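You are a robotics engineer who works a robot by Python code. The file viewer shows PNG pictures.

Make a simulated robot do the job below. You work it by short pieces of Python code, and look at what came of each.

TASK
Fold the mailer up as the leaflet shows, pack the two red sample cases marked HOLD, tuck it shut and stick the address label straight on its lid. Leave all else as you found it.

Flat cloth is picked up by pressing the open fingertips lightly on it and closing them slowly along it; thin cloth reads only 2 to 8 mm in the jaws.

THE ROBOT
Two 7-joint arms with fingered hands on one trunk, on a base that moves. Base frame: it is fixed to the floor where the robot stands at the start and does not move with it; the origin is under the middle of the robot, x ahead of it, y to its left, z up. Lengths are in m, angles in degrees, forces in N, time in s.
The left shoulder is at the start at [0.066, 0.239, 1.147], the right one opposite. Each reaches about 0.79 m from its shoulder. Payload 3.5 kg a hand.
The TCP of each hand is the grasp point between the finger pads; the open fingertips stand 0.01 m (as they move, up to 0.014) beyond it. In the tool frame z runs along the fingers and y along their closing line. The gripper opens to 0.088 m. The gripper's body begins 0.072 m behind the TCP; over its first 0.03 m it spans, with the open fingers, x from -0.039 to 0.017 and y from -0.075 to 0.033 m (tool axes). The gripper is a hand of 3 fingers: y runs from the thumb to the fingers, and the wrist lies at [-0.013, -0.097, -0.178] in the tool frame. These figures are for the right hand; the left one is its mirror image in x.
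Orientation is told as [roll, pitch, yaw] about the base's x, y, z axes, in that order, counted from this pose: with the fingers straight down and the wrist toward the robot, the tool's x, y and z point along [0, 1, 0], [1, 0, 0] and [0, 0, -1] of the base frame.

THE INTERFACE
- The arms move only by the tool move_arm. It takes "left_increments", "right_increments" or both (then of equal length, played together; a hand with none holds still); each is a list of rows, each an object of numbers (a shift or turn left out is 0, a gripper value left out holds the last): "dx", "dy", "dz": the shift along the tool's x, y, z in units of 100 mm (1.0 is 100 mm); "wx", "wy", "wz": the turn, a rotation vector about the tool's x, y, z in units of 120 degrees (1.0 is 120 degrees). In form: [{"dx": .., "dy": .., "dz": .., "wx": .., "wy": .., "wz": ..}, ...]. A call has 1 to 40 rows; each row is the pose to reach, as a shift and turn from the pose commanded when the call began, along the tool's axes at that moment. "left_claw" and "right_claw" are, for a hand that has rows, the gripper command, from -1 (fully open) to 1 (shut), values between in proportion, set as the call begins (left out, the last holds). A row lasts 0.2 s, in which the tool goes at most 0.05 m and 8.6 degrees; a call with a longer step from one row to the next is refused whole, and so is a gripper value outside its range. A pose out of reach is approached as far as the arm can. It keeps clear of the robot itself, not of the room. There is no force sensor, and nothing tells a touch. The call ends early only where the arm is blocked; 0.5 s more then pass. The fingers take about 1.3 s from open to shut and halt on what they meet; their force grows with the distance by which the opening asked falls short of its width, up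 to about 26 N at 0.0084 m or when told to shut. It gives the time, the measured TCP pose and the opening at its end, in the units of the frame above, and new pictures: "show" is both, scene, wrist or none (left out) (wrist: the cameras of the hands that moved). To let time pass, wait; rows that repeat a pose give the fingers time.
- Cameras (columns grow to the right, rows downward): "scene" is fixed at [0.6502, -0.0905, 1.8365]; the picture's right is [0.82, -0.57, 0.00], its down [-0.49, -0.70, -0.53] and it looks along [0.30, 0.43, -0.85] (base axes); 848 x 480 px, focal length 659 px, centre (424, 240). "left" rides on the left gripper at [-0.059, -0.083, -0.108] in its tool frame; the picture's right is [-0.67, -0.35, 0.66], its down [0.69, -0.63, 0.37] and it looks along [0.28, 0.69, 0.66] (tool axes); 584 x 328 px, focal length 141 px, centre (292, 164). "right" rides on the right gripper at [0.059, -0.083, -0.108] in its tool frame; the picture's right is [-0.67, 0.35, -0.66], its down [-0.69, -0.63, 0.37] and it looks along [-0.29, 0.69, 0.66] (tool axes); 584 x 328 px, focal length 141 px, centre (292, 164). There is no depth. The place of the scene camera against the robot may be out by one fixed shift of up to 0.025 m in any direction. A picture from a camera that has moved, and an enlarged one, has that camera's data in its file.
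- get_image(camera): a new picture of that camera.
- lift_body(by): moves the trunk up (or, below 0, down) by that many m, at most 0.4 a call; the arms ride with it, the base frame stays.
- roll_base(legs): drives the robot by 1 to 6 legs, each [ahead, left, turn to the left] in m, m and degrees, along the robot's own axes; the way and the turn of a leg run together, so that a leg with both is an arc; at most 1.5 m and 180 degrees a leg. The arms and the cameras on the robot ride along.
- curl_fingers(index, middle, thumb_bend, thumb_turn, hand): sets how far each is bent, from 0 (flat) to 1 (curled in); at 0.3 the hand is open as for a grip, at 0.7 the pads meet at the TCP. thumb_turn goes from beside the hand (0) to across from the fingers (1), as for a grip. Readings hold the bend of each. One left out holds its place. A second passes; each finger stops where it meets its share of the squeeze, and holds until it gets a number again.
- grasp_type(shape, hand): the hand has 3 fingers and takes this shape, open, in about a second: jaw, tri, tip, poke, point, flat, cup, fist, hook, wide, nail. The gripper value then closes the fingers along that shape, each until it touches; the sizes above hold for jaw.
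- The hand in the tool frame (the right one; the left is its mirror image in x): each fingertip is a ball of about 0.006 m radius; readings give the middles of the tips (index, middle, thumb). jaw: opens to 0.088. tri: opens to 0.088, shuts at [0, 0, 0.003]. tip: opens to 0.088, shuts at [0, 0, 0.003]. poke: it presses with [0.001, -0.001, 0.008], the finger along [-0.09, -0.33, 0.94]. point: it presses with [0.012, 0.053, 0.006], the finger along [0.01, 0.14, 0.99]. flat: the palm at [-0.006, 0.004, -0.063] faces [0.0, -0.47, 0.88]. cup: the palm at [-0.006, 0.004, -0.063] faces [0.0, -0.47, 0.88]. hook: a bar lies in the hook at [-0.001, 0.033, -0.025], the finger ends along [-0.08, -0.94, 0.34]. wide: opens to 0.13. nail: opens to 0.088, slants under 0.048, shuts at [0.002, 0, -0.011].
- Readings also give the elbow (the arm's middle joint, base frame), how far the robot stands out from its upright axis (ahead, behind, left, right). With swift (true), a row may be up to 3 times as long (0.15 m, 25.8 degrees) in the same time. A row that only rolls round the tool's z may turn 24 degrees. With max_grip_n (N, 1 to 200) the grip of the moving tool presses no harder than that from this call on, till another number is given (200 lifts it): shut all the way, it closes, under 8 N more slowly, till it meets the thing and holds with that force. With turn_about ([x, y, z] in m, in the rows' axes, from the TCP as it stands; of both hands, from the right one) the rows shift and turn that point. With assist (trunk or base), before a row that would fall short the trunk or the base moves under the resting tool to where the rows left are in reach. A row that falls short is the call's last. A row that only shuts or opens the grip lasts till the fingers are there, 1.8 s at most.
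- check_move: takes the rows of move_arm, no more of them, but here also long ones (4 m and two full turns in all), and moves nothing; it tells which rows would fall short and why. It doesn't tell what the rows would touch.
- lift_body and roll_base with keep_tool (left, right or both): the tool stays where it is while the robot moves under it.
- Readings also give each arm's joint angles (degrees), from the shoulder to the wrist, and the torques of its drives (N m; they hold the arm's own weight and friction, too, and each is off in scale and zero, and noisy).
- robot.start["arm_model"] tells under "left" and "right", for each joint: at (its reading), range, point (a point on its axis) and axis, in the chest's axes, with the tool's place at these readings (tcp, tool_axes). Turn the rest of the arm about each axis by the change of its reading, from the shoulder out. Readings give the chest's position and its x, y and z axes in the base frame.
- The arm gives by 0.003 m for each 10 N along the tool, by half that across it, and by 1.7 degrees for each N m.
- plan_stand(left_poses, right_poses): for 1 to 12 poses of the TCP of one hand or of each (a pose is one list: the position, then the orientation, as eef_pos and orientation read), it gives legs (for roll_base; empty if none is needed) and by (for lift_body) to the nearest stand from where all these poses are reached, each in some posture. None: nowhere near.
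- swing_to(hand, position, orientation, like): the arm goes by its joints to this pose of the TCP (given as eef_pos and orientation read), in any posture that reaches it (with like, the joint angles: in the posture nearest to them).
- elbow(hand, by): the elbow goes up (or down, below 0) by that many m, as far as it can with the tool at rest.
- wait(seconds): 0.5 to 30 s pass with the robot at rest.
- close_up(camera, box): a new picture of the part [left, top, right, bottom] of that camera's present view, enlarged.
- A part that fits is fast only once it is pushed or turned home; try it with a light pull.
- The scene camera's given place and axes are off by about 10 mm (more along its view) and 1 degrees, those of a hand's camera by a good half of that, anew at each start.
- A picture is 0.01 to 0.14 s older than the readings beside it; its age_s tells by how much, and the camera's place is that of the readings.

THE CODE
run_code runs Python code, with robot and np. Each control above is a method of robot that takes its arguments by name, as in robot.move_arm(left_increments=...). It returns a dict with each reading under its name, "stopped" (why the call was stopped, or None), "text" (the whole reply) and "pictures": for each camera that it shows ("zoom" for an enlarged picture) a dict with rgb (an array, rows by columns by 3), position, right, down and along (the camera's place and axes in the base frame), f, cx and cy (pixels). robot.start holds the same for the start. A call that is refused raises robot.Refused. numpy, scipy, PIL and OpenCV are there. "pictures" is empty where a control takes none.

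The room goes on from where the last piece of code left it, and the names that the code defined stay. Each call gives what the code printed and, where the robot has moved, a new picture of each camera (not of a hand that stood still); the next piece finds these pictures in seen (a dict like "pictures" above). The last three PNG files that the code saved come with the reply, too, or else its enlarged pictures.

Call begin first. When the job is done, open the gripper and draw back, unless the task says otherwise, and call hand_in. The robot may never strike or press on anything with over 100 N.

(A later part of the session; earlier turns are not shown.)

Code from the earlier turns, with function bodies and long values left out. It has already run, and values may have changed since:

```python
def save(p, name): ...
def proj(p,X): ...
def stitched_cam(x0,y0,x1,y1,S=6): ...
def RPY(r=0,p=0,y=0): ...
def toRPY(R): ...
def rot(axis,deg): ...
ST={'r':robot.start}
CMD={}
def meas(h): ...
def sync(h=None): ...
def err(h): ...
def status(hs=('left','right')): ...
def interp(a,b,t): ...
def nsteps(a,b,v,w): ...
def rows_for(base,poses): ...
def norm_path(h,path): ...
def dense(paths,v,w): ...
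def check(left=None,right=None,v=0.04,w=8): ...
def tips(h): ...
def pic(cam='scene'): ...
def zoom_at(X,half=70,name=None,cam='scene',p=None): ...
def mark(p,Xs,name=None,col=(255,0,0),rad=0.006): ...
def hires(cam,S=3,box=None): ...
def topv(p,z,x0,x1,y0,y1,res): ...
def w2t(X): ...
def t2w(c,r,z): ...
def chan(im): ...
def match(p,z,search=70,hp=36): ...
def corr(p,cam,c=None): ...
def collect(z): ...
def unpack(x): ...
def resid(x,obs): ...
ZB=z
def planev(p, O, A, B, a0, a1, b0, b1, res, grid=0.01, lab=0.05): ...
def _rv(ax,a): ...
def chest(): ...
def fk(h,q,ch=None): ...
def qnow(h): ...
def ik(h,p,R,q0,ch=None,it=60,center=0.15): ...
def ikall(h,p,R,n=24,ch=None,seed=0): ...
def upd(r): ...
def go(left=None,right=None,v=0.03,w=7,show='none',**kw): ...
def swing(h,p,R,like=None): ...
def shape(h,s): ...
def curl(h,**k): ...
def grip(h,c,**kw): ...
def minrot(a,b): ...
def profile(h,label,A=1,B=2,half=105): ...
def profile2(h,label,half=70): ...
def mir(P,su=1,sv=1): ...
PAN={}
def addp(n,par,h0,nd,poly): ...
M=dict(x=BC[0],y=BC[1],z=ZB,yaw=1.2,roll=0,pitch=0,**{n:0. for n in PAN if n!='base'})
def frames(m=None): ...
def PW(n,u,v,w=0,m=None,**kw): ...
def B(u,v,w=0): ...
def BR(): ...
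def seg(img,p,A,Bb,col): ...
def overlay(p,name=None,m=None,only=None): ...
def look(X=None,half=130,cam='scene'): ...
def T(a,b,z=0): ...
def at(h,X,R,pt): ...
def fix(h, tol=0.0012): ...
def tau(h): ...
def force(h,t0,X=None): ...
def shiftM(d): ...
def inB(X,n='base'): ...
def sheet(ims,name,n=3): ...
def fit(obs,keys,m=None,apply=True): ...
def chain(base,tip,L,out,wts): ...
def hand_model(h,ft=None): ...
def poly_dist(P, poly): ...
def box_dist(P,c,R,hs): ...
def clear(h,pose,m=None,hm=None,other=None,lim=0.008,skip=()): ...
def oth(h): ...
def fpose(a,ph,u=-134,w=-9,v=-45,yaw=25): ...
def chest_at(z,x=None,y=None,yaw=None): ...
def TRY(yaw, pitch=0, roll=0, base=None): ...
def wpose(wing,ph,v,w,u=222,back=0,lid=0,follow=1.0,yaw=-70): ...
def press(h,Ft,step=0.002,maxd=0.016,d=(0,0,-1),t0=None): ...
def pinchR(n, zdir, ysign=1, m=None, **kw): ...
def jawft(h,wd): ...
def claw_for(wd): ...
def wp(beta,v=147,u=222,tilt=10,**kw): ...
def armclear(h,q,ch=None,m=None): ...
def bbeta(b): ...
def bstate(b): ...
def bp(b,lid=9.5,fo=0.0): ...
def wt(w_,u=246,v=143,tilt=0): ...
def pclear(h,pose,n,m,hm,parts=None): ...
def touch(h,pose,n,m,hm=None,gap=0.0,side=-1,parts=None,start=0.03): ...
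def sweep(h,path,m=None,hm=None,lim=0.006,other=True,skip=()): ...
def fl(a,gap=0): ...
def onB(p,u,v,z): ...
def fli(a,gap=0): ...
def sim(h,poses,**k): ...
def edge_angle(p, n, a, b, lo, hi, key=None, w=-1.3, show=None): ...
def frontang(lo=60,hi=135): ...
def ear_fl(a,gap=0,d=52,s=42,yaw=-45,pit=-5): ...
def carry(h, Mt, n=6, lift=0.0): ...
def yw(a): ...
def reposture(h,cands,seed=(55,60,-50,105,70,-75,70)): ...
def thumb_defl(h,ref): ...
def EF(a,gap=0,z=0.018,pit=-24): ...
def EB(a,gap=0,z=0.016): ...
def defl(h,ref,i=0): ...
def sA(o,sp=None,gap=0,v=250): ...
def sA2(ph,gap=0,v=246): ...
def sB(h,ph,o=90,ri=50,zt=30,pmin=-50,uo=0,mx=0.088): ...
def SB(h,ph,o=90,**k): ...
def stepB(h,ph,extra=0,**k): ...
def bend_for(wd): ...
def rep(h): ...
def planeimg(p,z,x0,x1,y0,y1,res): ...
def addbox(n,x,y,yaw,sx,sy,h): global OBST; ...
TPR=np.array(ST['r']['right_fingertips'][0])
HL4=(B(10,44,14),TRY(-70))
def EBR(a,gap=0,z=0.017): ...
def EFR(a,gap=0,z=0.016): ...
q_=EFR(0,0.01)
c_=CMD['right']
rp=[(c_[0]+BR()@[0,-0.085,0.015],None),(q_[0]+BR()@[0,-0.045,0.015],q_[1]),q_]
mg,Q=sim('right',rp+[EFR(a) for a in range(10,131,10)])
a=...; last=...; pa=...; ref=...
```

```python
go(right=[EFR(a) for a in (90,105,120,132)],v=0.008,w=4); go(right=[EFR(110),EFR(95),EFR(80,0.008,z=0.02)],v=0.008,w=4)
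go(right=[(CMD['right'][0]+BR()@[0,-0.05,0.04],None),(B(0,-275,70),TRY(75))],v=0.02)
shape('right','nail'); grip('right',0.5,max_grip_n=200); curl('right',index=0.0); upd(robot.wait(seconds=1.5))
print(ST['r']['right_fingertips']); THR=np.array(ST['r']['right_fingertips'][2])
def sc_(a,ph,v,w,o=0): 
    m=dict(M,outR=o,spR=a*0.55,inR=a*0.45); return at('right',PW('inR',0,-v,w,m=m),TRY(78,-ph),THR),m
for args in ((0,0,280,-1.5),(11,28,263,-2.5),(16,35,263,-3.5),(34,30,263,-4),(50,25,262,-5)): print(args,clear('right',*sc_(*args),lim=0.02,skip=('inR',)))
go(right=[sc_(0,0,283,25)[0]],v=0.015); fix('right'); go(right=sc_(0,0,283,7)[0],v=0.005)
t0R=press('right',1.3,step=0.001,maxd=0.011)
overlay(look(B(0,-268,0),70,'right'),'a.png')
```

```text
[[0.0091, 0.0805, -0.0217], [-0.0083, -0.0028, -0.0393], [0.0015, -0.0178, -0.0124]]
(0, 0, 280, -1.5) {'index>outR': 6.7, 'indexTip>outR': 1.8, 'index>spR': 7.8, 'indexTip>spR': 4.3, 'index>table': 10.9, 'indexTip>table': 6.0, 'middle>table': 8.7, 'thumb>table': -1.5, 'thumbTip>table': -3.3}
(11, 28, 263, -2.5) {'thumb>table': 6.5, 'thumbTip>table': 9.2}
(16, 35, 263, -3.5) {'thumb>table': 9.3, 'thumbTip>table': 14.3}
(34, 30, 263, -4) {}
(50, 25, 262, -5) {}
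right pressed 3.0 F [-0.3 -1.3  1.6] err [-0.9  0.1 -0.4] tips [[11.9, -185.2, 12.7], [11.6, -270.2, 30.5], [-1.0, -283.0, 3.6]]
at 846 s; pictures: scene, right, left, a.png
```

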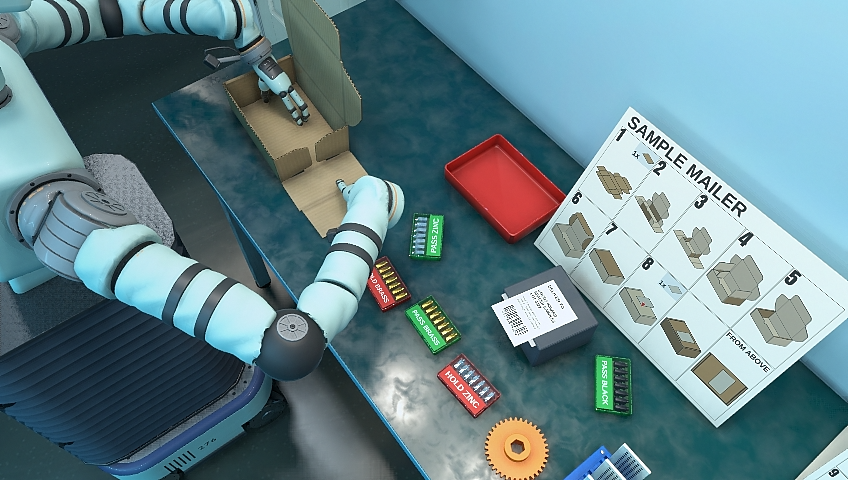

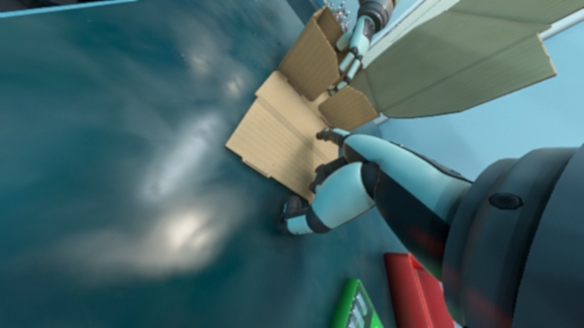

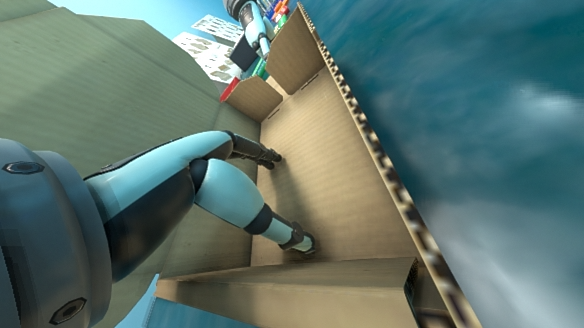

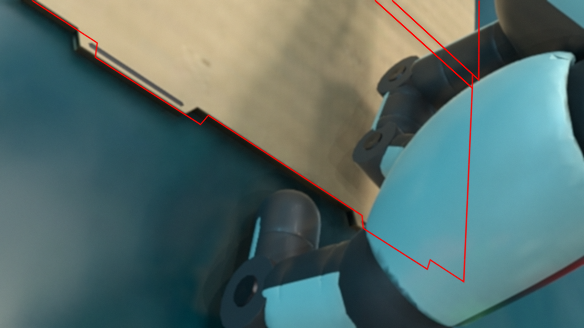

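```python
go(right=sc_(0,0,280,-2)[0],v=0.002); print(inB(tips('right')[2]),np.round(force('right',t0R),1))
go(right=sc_(0,0,266,-1.5)[0],v=0.004); print(inB(tips('right')[2]),ST['r']['right_fingertips'][2],np.round(force('right',t0R),1))
vv=263; ims=[]
for a,ph,w in ((0,0,-1.5),(3,9,-1.5),(6,18,-2),(10,28,-2.5),(15,35,-3.5),(22,37,-4),(30,36,-4.5),(40,32,-5)):
    go(right=sc_(a,ph,vv,w)[0],v=0.005,w=4)
    dfl=(THR[1]-ST['r']['right_fingertips'][2][1])*1000
    print(a,vv,inB(tips('right')[2]),round(dfl,1))
    if dfl<3.0: vv-=1
    if a in (10,22,30,40): ims.append(look(tips('right')[2],90,'right')['rgb'])
sheet(ims,'a.png',2)
```

```text
[  -1.  -281.6   -0.3] [-0.3 -2.8  6.5]
[  -1.1 -273.4   -0.3] [0.0014, -0.0218, -0.0105] [-1.4 -6.4  9.3]
0 263 [  -0.9 -271.8    2.9] 5.7
3 263 [  -0.2 -271.7    1.7] 4.3
6 263 [  -0.6 -271.6   -0.2] 5.5
10 263 [  -0.8 -269.6    5.9] 5.1
15 263 [  -0.  -268.9   10.7] 5.1
22 263 [  -0.4 -268.6   19.4] 6.4
30 263 [  -0.5 -262.1   29.9] 3.9
40 263 [   0.  -249.9   39.5] 1.3
at 862 s; pictures: scene, right, left, a.png
```

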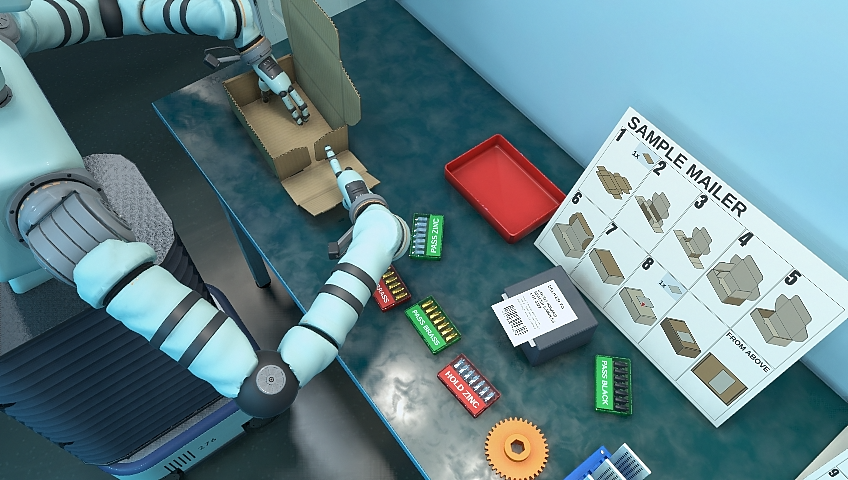

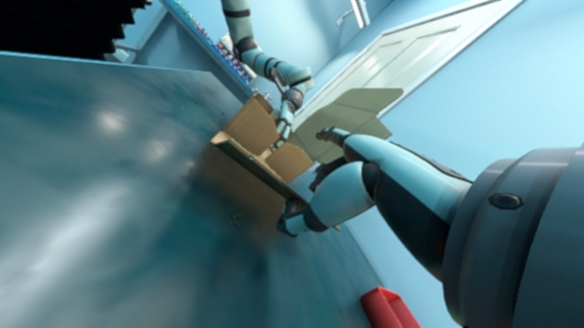

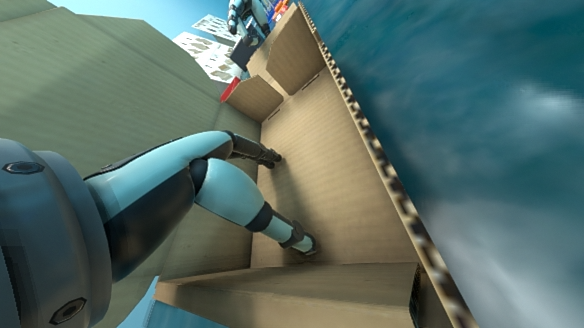

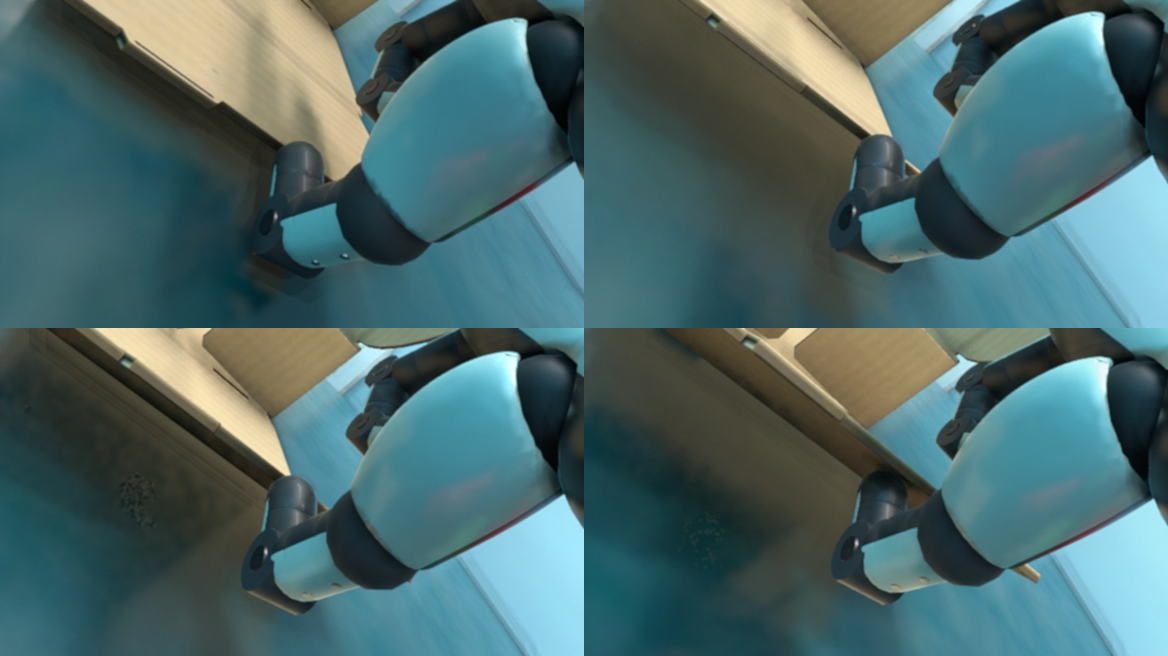

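```python
def sAR(o,v=250,gap=0,ph=None):
    ph=min(24,8+o*0.3) if ph is None else ph; m=dict(M,outR=o,spR=ph*0.55,inR=ph*0.45)
    return at('right',PW('inR',0,-v,-9-gap,m=m),TRY(78,-float(np.interp(o+ph,[25,110,150],[35,22,0]))),THR),m
for o in (16,40,70,90): print(o,clear('right',*sAR(o),other=oth('left'),lim=0.012))
pa_=[sAR(16,v=254)[0]]+[sAR(o)[0] for o in range(20,91,5)]; sim('right',pa_)
go(right=pa_,v=0.01,w=4)
pc=look(B(0,-100,60),100); overlay(pc,'a.png',sAR(90)[1],only=('outR','spR','inR','base'))
go(right=[sAR(90,ph=p)[0] for p in (35,45,55)],v=0.01,w=4)
pb=look(B(0,-100,60),90,'left'); overlay(pb,'b.png',sAR(90,ph=55)[1],only=('outR','spR','inR','base'))
go(right=[sAR(90,ph=p)[0] for p in (40,25)]+[sAR(o)[0] for o in (80,70,60,50)]+[sAR(45,gap=20)[0]],v=0.015,w=5)
pc=look(B(0,-120,60),110); save(pc,'c.png')
```

```text
16 {'middle>inR': 8.6, 'middleTip>inR': 9.6, 'thumb>inR': 4.7, 'thumbTip>inR': 1.5}
40 {'middle>inR': 1.9, 'middleTip>inR': 4.2, 'thumb>inR': 6.3, 'thumbTip>inR': 1.3}
70 {'middle>inR': -3.0, 'middleTip>inR': 8.4, 'thumb>inR': 6.4, 'thumbTip>inR': 0.8}
90 {'middle>inR': -1.9, 'thumb>inR': 5.7, 'thumbTip>inR': 0.4}
right worst margin 22 at pose 0 [ 26.  60. -17. 100. 142. -63. -54.] end [ 54.  50. -29. 112. 107. -69.  -1.]
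at 877 s; pictures: scene, right, left, a.png, b.png, c.png
```

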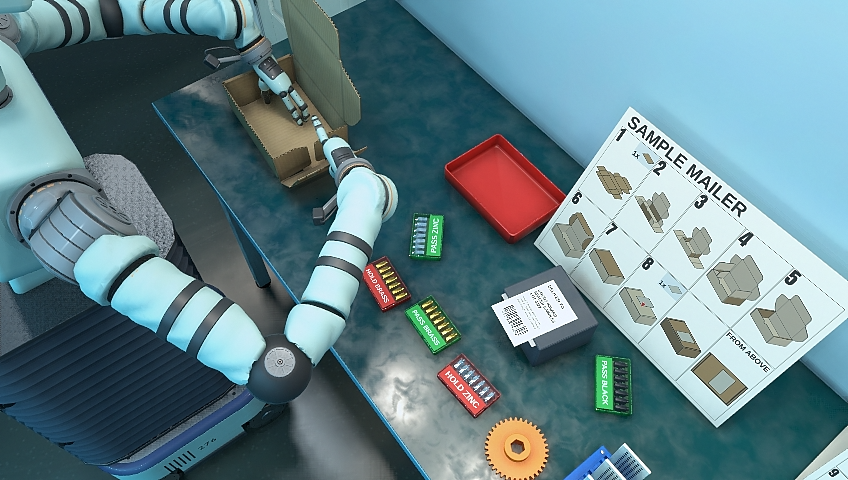

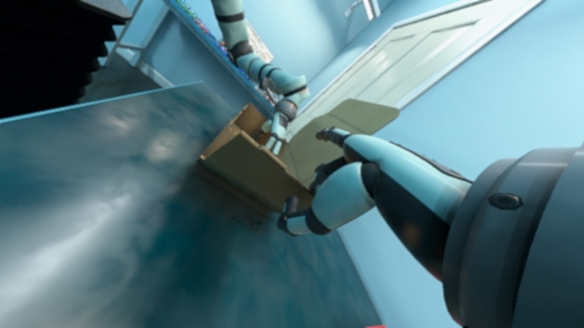

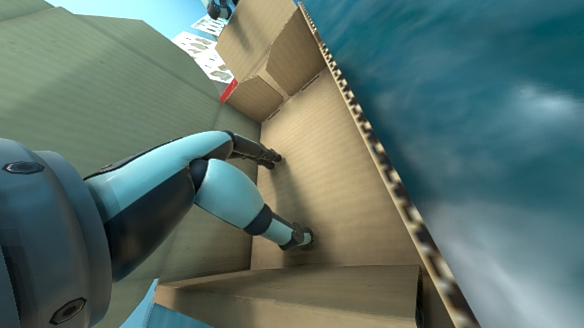

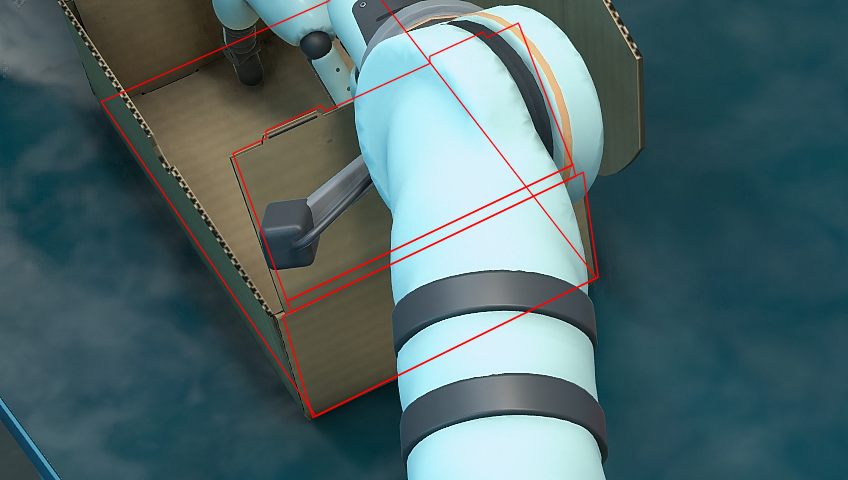

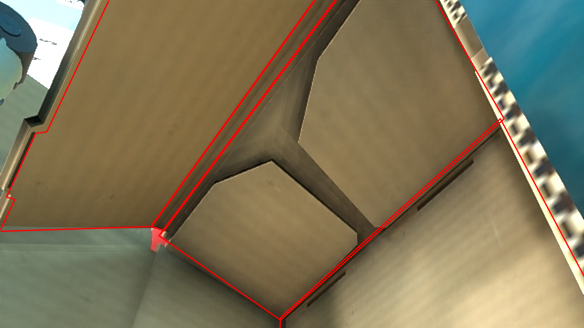

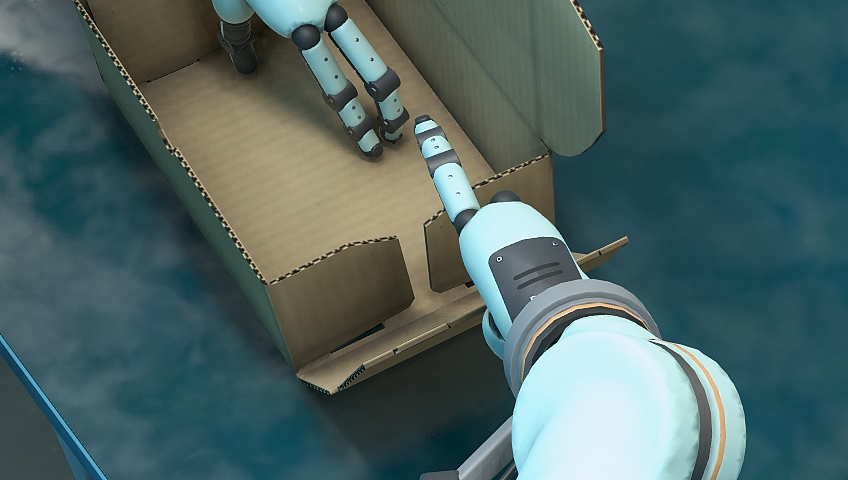

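```python
go(right=[(CMD['right'][0]+BR()@[0,-0.06,0.03],None)],v=0.015)
shape('right','jaw')
pc=look(B(0,-80,50),110); save(pc,'a.png')
pb=look(B(0,-110,50),110,'left'); save(pb,'b.png')
```

```text
at 884 s; pictures: scene, right, a.png, b.png
```

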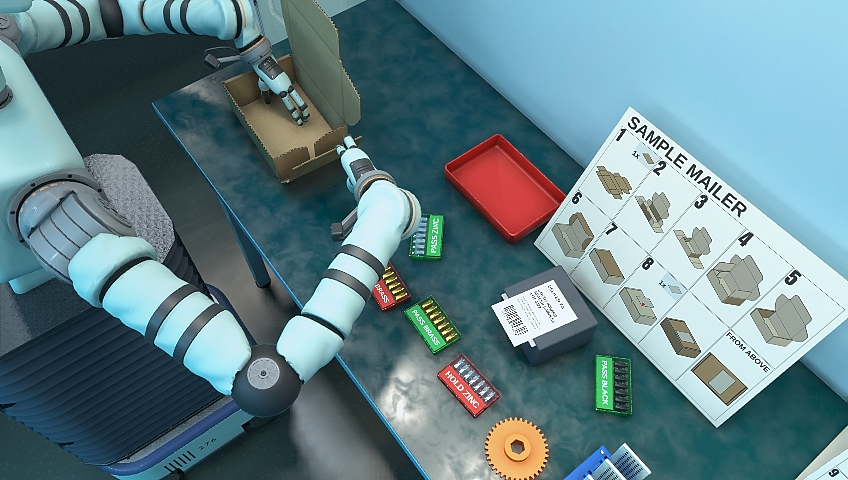

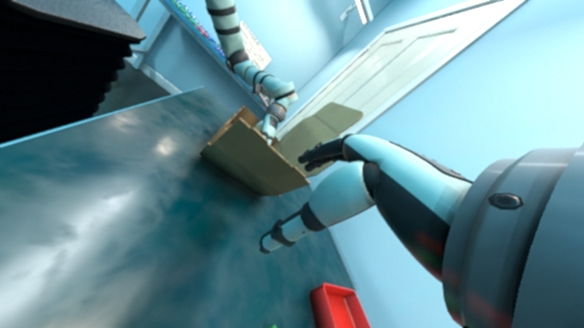

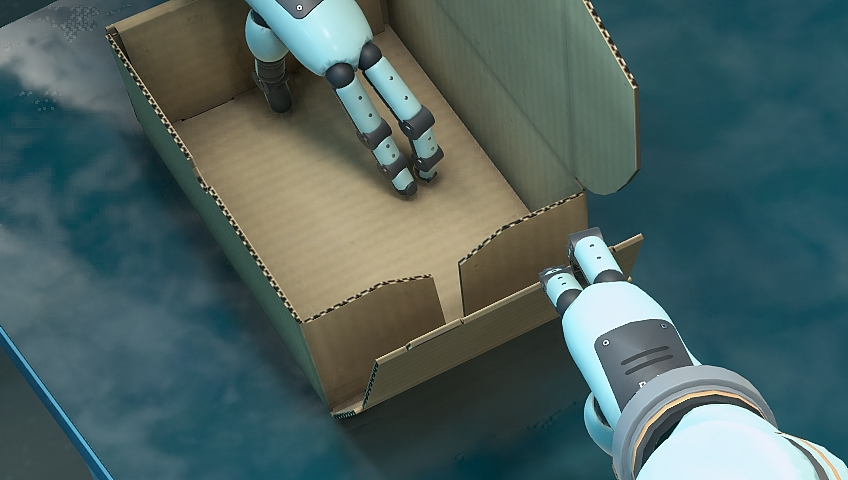

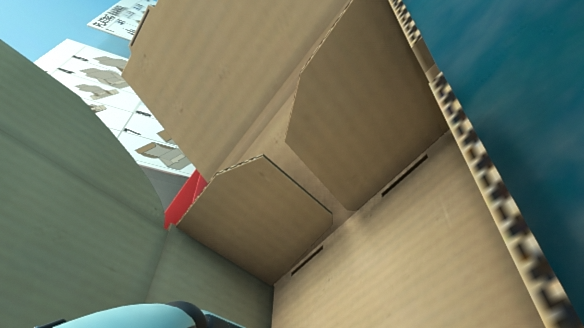

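```python
for n,p in PAN.items(): print(n,p['par'],np.round(p['poly'][:,:2]*1000,1).tolist(),np.round(p['h']*1000,1) if p['par'] else '')
M.update(outR=62,spR=10,inR=10)
p1=look(B(20,-40,50),150)
overlay(p1,'a.png'); save(p1,'b.png'); status()
```

```text
base None [[74.3, 116.0], [74.3, -116.0], [-74.3, -116.0], [-74.3, 116.0]] 
front base [[-74.3, 112.7], [-147.5, 112.7], [-147.5, 11.0], [-137.0, 0.0], [-147.5, -11.0], [-147.5, -112.7], [-74.3, -112.7]] [-74.3   0.   -0.8]
back base [[74.3, 112.7], [147.3, 112.7], [147.3, -112.7], [74.3, -112.7]] [74.3  0.  -0.8]
lid back [[147.3, 105.0], [292.0, 105.0], [292.0, -105.0], [147.3, -105.0]] [147.3   0.   -0.8]
tuck lid [[292.0, 100.3], [338.0, 100.3], [352.0, 94.0], [359.0, 80.0], [359.0, -80.0], [352.0, -94.0], [338.0, -100.3], [292.0, -100.3]] [292.    0.   -0.8]
feL front [[-77.5, 112.7], [-77.5, 179.0], [-81.5, 183.0], [-129.5, 183.0], [-142.0, 158.0], [-145.0, 112.7]] [  0.  112.7  -0.8]
beL back [[77.5, 112.7], [77.5, 179.0], [81.5, 183.0], [129.5, 183.0], [142.0, 158.0], [145.0, 112.7]] [  0.  112.7  -0.8]
wingL lid [[150.0, 105.0], [152.0, 116.0], [158.0, 127.0], [166.0, 137.0], [177.0, 147.0], [193.0, 158.0], [211.0, 169.0], [263.0, 169.0], [285.5, 105.0]] [  0.  105.   -0.8]
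outL base [[75.5, 116.0], [75.5, 189.5], [-75.5, 189.5], [-75.5, 116.0]] [  0.  116.   -0.8]
spL outL [[71.5, 189.5], [71.5, 196.0], [-71.5, 196.0], [-71.5, 189.5]] [  0.  189.5  -0.8]
inL spL [[71.5, 196.0], [68.5, 267.7], [53.0, 267.7], [52.0, 270.7], [26.0, 270.7], [25.0, 267.7], [-25.0, 267.7], [-26.0, 270.7], [-52.0, 270.7], [-53.0, 267.7], [-68.5, 267.7], [-71.5, 196.0]] [  0.  196.   -0.8]
feR front [[-77.5, -112.7], [-77.5, -179.0], [-81.5, -183.0], [-129.5, -183.0], [-142.0, -158.0], [-145.0, -112.7]] [   0.  -112.7   -0.8]
beR back [[77.5, -112.7], [77.5, -179.0], [81.5, -183.0], [129.5, -183.0], [142.0, -158.0], [145.0, -112.7]] [   0.  -112.7   -0.8]
wingR lid [[150.0, -105.0], [152.0, -116.0], [158.0, -127.0], [166.0, -137.0], [177.0, -147.0], [193.0, -158.0], [211.0, -169.0], [263.0, -169.0], [285.5, -105.0]] [   0.  -105.    -0.8]
outR base [[75.5, -116.0], [75.5, -189.5], [-75.5, -189.5], [-75.5, -116.0]] [   0.  -116.    -0.8]
spR outR [[71.5, -189.5], [71.5, -196.0], [-71.5, -196.0], [-71.5, -189.5]] [   0.  -189.5   -0.8]
inR spR [[71.5, -196.0], [68.5, -267.7], [53.0, -267.7], [52.0, -270.7], [26.0, -270.7], [25.0, -267.7], [-25.0, -267.7], [-26.0, -270.7], [-52.0, -270.7], [-53.0, -267.7], [-68.5, -267.7], [-71.5, -196.0]] [   0.  -196.    -0.8]
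left pos [0.9714 0.8408 0.8113] ori [0.4, -1.2, -72.6] w 0.0781 err mm [0.8 0.3 5.6] deg [-1.  -0.7  0.1] 
   q [55.2, 40.4, -41.0, 102.1, 92.7, -79.4, 5.0] elbow [0.7726, 1.1589, 0.9343]
right pos [0.9536 0.5385 0.9275] ori [-0.4, -28.7, 75.6] w 0.0793 err mm [ 1.  -0.4 -0.8] deg [-0.  -0.4  0.1] 
   q [31.3, 75.9, -16.5, 104.4, 150.7, -64.1, -47.2] elbow [0.6556, 0.2611, 1.0193]
at 886 s; pictures: a.png, b.png
```

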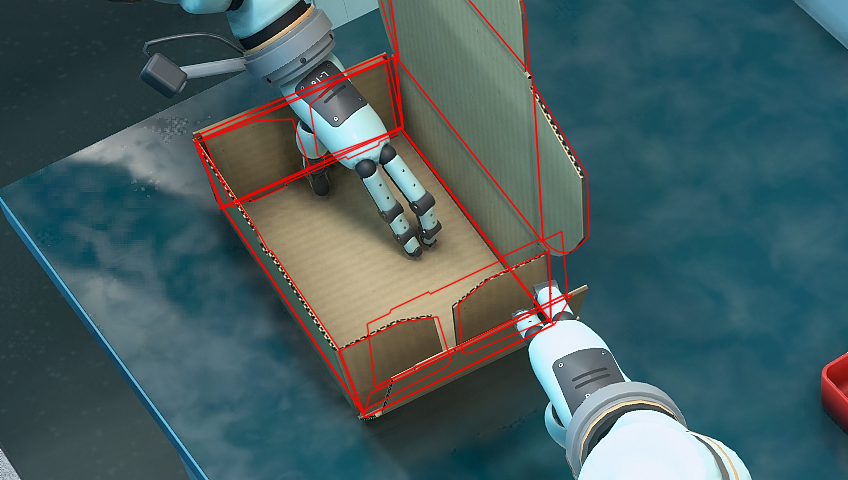

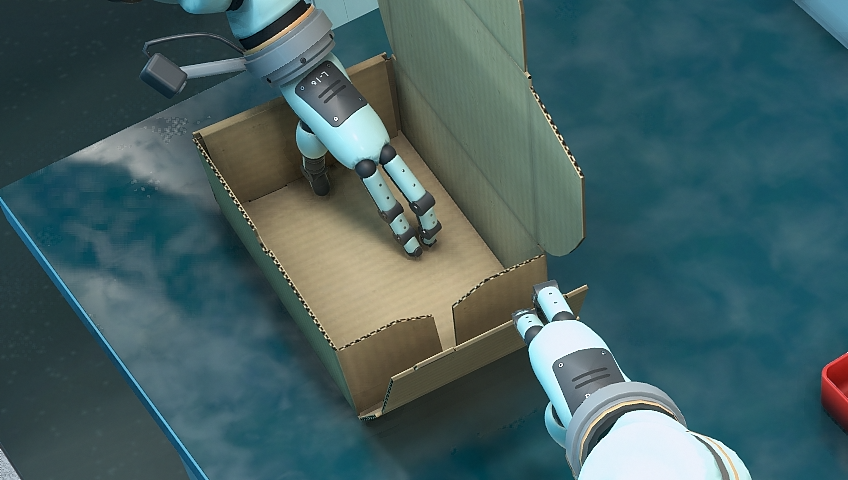

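```python
obs=[(p1,'front',(-147.5,112.7,-1.3),(195,135)),(p1,'front',(-147.5,-112.7,-1.3),(337,349)),(p1,'back',(147.3,-112.7,-1.3),(545,256)),
(p1,'inR',(-68.5,-267.7,-1.3),(389,377)),(p1,'inR',(68.5,-267.7,-1.3),(586,287)),(p1,'outR',(-75.5,-189.5,-1.3),(380,416)),(p1,'outR',(-75.5,-116,-1.3),(361,417)),
(pb,'base',(-39.5,-109.6),(404,175)),(pb,'base',(39.5,-109.6),(307,259))]
M.update(spR=12,inR=0,outR=55)
fit(obs,['x','y','yaw','outR','spR','front','back'])
overlay(p1,'a.png')
print(inB(tips('right')))
pr=look(None,300,'right'); overlay(pr,'b.png',only=['outR','inR','spR','feR','beR','wingR'])
```

```text
{'x': 0.9587, 'y': 0.7971, 'yaw': -3.9, 'outR': 49.5, 'spR': 16.6, 'front': 88.2, 'back': 87.8} res mm [ 1.6  1.1 -1.2 -0.1 -0.7 -1.6  0.6  0.2  0.4 -0.8 -2.   1.1 -0.5  1.6 -1.3  0.3 -1.1  0.4]
[[  15.7 -213.3  145.5]
 [  29.  -219.1  138.8]
 [   4.5 -299.8   96.5]]
at 888 s; pictures: a.png, b.png
```

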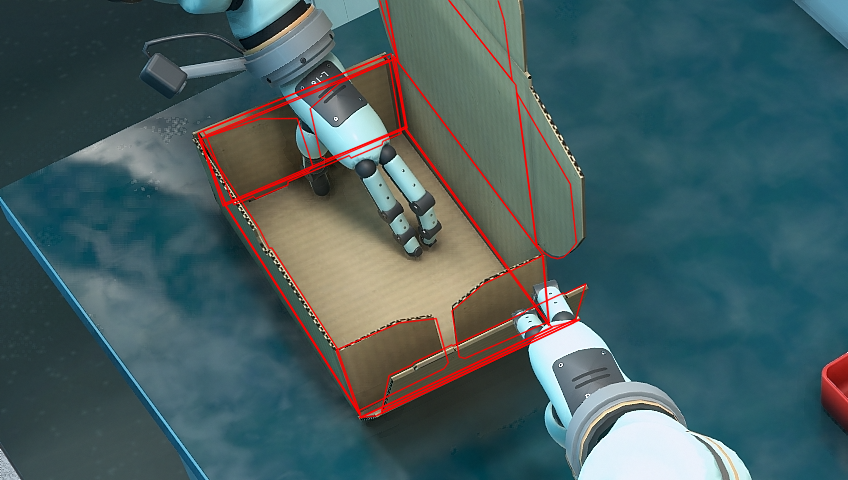

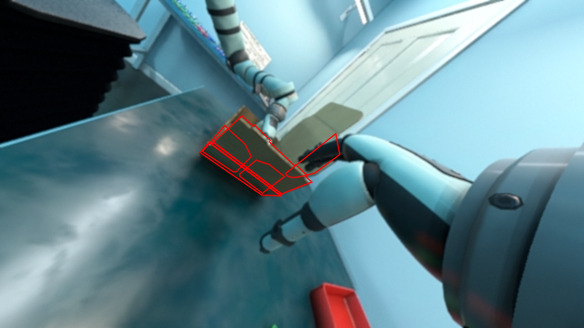

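```python
p2=look(B(0,-130,40),80); save(p2,'a.png')
p3=corr(zoom_at(B(0,-110,0),110,cam='left'),'left'); overlay(p3,'b.png',only=['base','feR','beR','front','back']); save(p3,'c.png')
print(proj(p3,B(-39.5,-109.6)),proj(p3,B(39.5,-109.6)))
```

```text
[338.1355 113.0528] [241.9127 197.1897]
at 891 s; pictures: a.png, b.png, c.png
```

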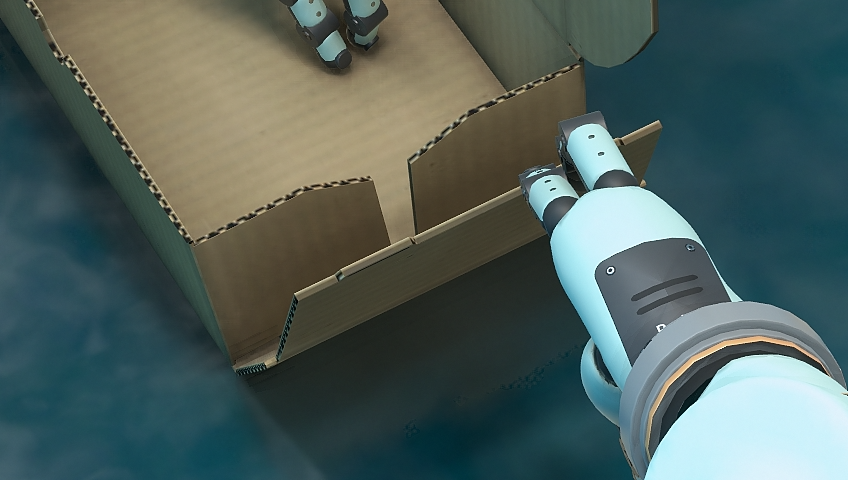

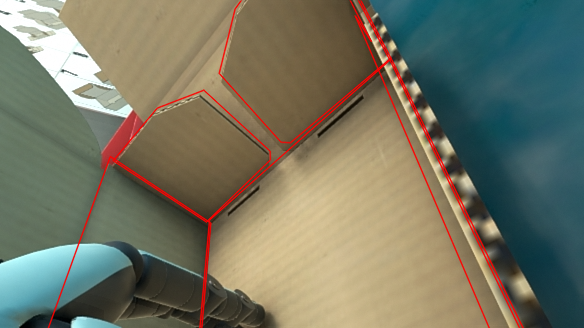

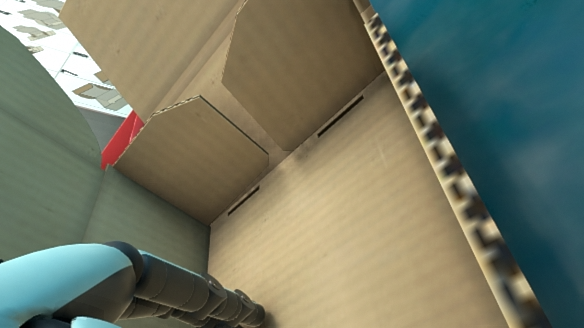

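```python
obs=[(p1,'front',(-147.5,112.7,-1.3),(195,135)),(p2,'front',(-147.5,-112.7,-1.3),(192,244)),(p2,'back',(147.3,-112.7,-1.3),(581,62)),
(p2,'inR',(-68.5,-267.7,-1.3),(296,296)),(p2,'inR',(68.5,-267.7,-1.3),(660,124)),(p2,'outR',(-75.5,-189.5,-1.3),(266,367)),(p2,'outR',(-75.5,-116,-1.3),(237,371)),
(p3,'base',(-39.5,-109.6),(340,116)),(p3,'base',(39.5,-109.6),(244,200)),(p3,'base',(74.3,-112),(209,225)),
(p2,'feR',(-129.5,-183,-1.3),(372,179)),(p2,'beR',(129.5,-183,-1.3),(410,161)),(p3,'beR',(129.5,-183,-1.3),(201,96)),(p3,'feR',(-129.5,-183,-1.3),(222,75))]
fit(obs,['x','y','yaw','outR','spR','front','back','feR','beR'])
print(M)
h='right'
path=[]
for ph,o in ((20,52),(22,60),(25,70),(30,80),(35,90),(50,90),(70,90),(90,90),(110,90),(135,90)):
    po,m,wd,pit=SB(h,ph,o); path.append(po)
    print(ph,o,round(wd*1000),round(pit),inB(po[0]),clear(h,po,m,hand_model(h,jawft(h,wd)),oth('left'),skip=()))
sim(h,path)
```

```text
{'x': 0.9584, 'y': 0.798, 'yaw': -3.7, 'outR': 49.8, 'spR': 14.9, 'front': 88.0, 'back': 87.0, 'feR': 92.9, 'beR': 93.0} res mm [ 0.5  1.2 -1.2 -1.6 -0.  -1.  -0.4  0.   0.4 -0.   0.4 -0.2 -0.4 -0.  -1.  -1.2 -1.5 -1.2  0.  -0.1  0.7 -0.4 -1.5 -0.2 -0.1 -1.5 -1.6  0.2]
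{'x': np.float64(0.9584409090559983), 'y': np.float64(0.7979863244892192), 'z': np.float64(0.8057075501121053), 'yaw': np.float64(-3.6539662622532765), 'roll': 0, 'pitch': 0, 'front': np.float64(87.97397994466489), 'back': np.float64(87.00115138194444), 'lid': 1.5, 'tuck': 0.0, 'feL': 93, 'beL': 90, 'wingL': -12, 'outL': 90, 'spL': 90, 'inL': 90, 'feR': np.float64(92.85557375330112), 'beR': np.float64(93.00885201482622), 'wingR': 0.0, 'outR': np.float64(49.81616290898011), 'spR': np.float64(14.862008165588575), 'inR': 0}
20 52 88 -42 [  -2.  -225.7   77.1] {'index>inR': 2.2, 'indexTip>inR': -0.4, 'middle>inR': -1.0, 'middleTip>inR': -0.4}
22 60 88 -42 [  -2.  -208.    86.4] {'index>inR': 3.0, 'indexTip>inR': -0.4, 'middle>inR': 0.2, 'middleTip>inR': -0.4}
25 70 88 -42 [  -2.  -183.7   94. ] {'index>inR': 3.8, 'indexTip>inR': -0.4, 'middle>inR': 1.4, 'middleTip>inR': -0.4}
30 80 88 -42 [  -2.  -156.6   96.3] {'index>inR': 4.4, 'indexTip>inR': -0.4, 'middle>inR': 2.6, 'middleTip>inR': -0.4}
35 90 88 -42 [  -2.  -129.8   92.6] {'index>inR': 4.7, 'indexTip>inR': -0.4, 'middle>inR': 3.6, 'middleTip>inR': -0.4}
50 90 88 -42 [  -2.  -117.7   84.6] {'index>inR': 4.6, 'indexTip>inR': -0.4, 'middle>inR': 4.3, 'middleTip>inR': -0.4}
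70 90 88 -42 [  -2.  -105.5   69.5] {'index>inR': 3.9, 'indexTip>inR': -0.4, 'middle>inR': 4.7, 'middleTip>inR': -0.4}
90 90 71 -39 [ -2.  -93.7  58.7] {'thumbTip>feR': 7.4, 'thumb>outR': 2.6, 'thumbTip>outR': 0.2, 'index>inR': 4.1, 'indexTip>inR': -0.4, 'middle>inR': 4.7, 'middleTip>inR': -0.4}
110 90 60 -27 [ -2.  -93.2  49.3] {'thumbTip>feR': 7.2, 'thumb>outR': 1.9, 'thumbTip>outR': 0.1, 'index>inR': 4.1, 'indexTip>inR': -0.4, 'middle>inR': 4.7, 'middleTip>inR': -0.4}
135 90 45 -14 [ -2.  -96.9  39. ] {'thumbTip>feR': 7.0, 'thumb>outR': 1.8, 'thumbTip>outR': -0.2, 'index>inR': 3.9, 'indexTip>inR': -0.4, 'middle>inR': 4.6, 'middleTip>inR': -0.4}
right worst margin 9 at pose 0 [ 29.  54. -11.  94. 155. -83. -52.] end [ 46.  41. -26. 104. 111. -84. -16.]
at 891 s; pictures: none, as the robot has not moved
```

```python
h='right'
po0=SB(h,15,44)[0]; print(inB(po0[0]),inB(CMD[h][0]))
mid=(B(0,-265,105),TRY(85,-36))
print(sweep(h,[mid,po0]))
sim(h,[mid,po0]+path)
print(check(right=[mid,po0]+path))
```

```text
[  -2.  -244.1   63.3] [  10.6 -259.   122.5]
{}
right worst margin 8 at pose 0 [ 27.  66. -10.  98. 156. -77. -51.] end [ 45.  38. -24. 104. 110. -88. -15.]
every row is in reach
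right fingertips at the last pose, as now bent (base frame): [[0.947, 0.749, 0.855], [0.961, 0.748, 0.854], [0.946, 0.652, 0.832]]
at 894 s; pictures: scene
```

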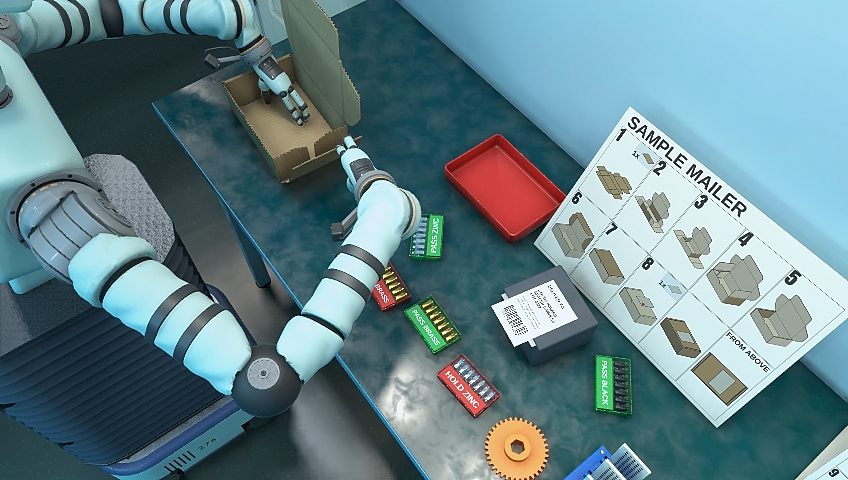

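```python
go(right=[mid,po0],v=0.02,w=5); fix('right')
go(right=[SB(h,ph,o)[0] for ph,o in ((18,50),(22,60),(25,70),(30,80),(35,88))],v=0.006,w=3)
rep('right'); rep('left')
m=SB(h,35,88)[1]
p=look(B(0,-110,50),100); overlay(p,'a.png',m,only=['outR','inR','spR','base','front','back'])
```

```text
[0.32, 0.3, 0.3, 0.97] 0.0852 [[-9.1, -96.3, 126.9], [6.0, -95.4, 126.6], [-2.9, -171.4, 61.7]] [-1.3 -0.6  2.6]
[0.3, 0.3, 0.38, 0.98] 0.0803 [[23.6, -3.6, 4.5], [36.5, 0.7, 3.8], [-8.1, 90.3, 3.0]] [0.7 0.6 5.5]
at 904 s; pictures: scene, right, left, a.png
```

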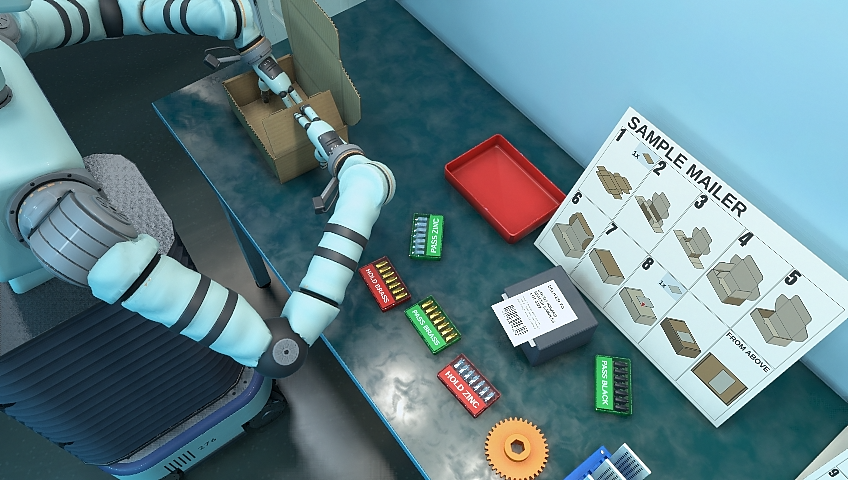

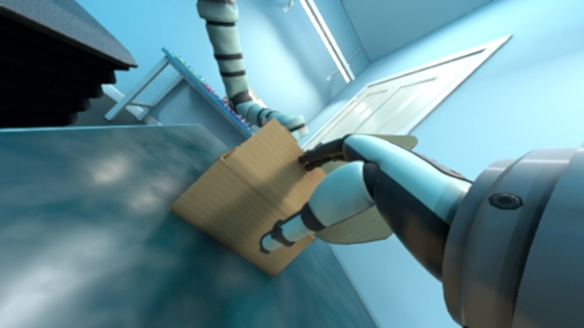

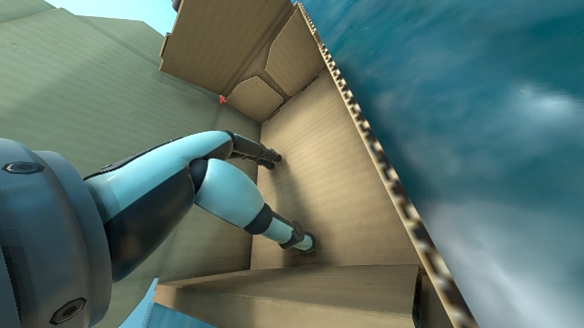

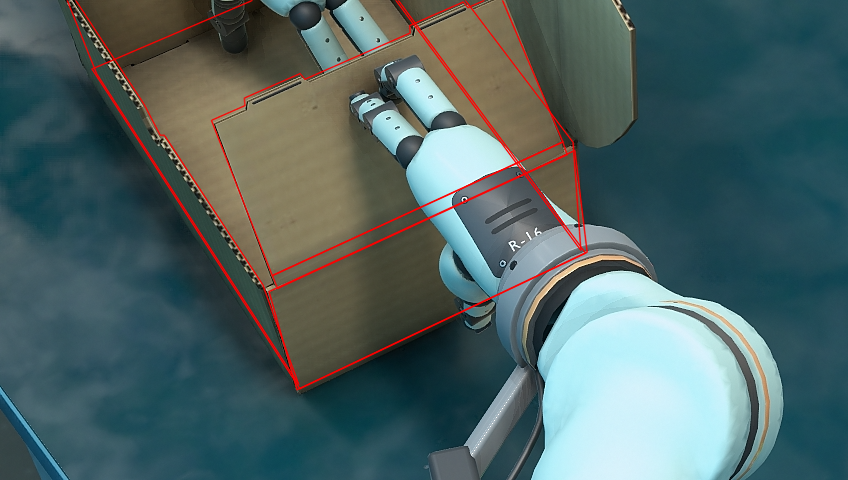

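```python
go(right=[SB(h,ph,90)[0] for ph in (42,50,60,70,78)],v=0.005,w=2.5)
rep('right')
m=stepB(h,90)
m=stepB(h,100)
m=stepB(h,110)
p=look(B(0,-110,50),100); overlay(p,'a.png',m,only=['outR','inR','spR','base','front','back'])
```

```text
[0.32, 0.3, 0.3, 0.97] 0.0852 [[-8.0, -65.0, 95.5], [7.1, -64.1, 95.1], [-1.9, -139.9, 30.0]] [-0.2 -1.3  2. ]
90 71 w 0.0693 tips [[-7.3, -60.3, 84.3], [6.7, -61.3, 85.4], [-2.4, -125.5, 34.7]] err [-0.3 -1.4  2.9]
100 66 w 0.0632 tips [[-6.2, -61.5, 75.5], [8.1, -61.0, 76.9], [-1.2, -122.2, 36.8]] err [ 0.5 -1.   4.6]
110 60 w 0.0554 tips [[-7.0, -62.9, 64.1], [6.2, -63.6, 64.9], [-3.2, -122.5, 34.7]] err [-0.7 -1.6  2.2]
at 911 s; pictures: scene, right, left, a.png
```

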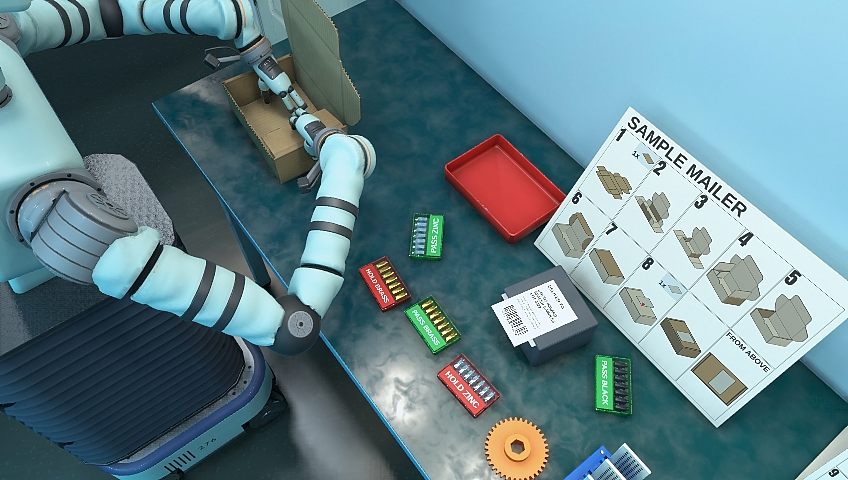

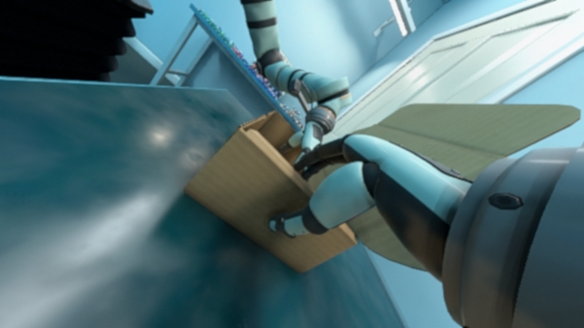

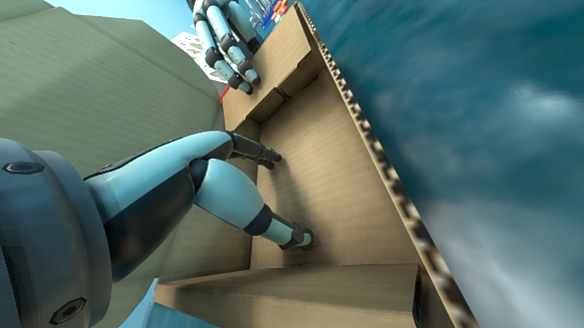

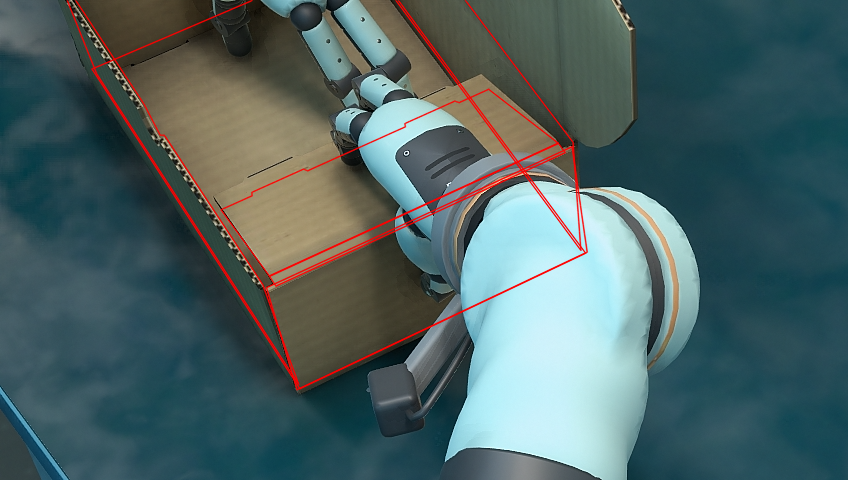

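```python
for ph in (118,126,135,143):
    m=stepB(h,ph); print('   ',ST['r'][h+'_bend'])
p=look(B(0,-110,50),100); overlay(p,'a.png',m,only=['outR','inR','spR','base','front','back'])
p3=corr(zoom_at(B(0,-100,30),110,cam='left'),'left'); overlay(p3,'b.png',m,only=['inR','base'])
```

```text
118 55 w 0.0564 tips [[-6.6, -63.8, 57.5], [6.6, -64.4, 58.4], [-2.1, -126.8, 31.7]] err [-0.5 -2.7  1.8]
    [0.44, 0.44, 0.44, 0.99]
126 50 w 0.0497 tips [[-8.6, -66.1, 52.8], [4.7, -66.2, 53.6], [-3.9, -126.3, 34.6]] err [-1.6 -2.1  3.2]
    [0.47, 0.47, 0.5, 1.0]
135 45 w 0.0407 tips [[-7.1, -74.0, 44.3], [6.4, -72.9, 44.5], [-2.9, -124.4, 33.7]] err [-1.  -3.1  2. ]
    [0.51, 0.51, 0.52, 1.0]
143 39 w 0.0394 tips [[-6.4, -72.7, 41.4], [7.4, -72.0, 41.9], [-2.4, -123.1, 33.3]] err [ 0.3 -0.9  4.6]
    [0.52, 0.51, 0.53, 1.0]
at 919 s; pictures: scene, right, left, a.png, b.png
```

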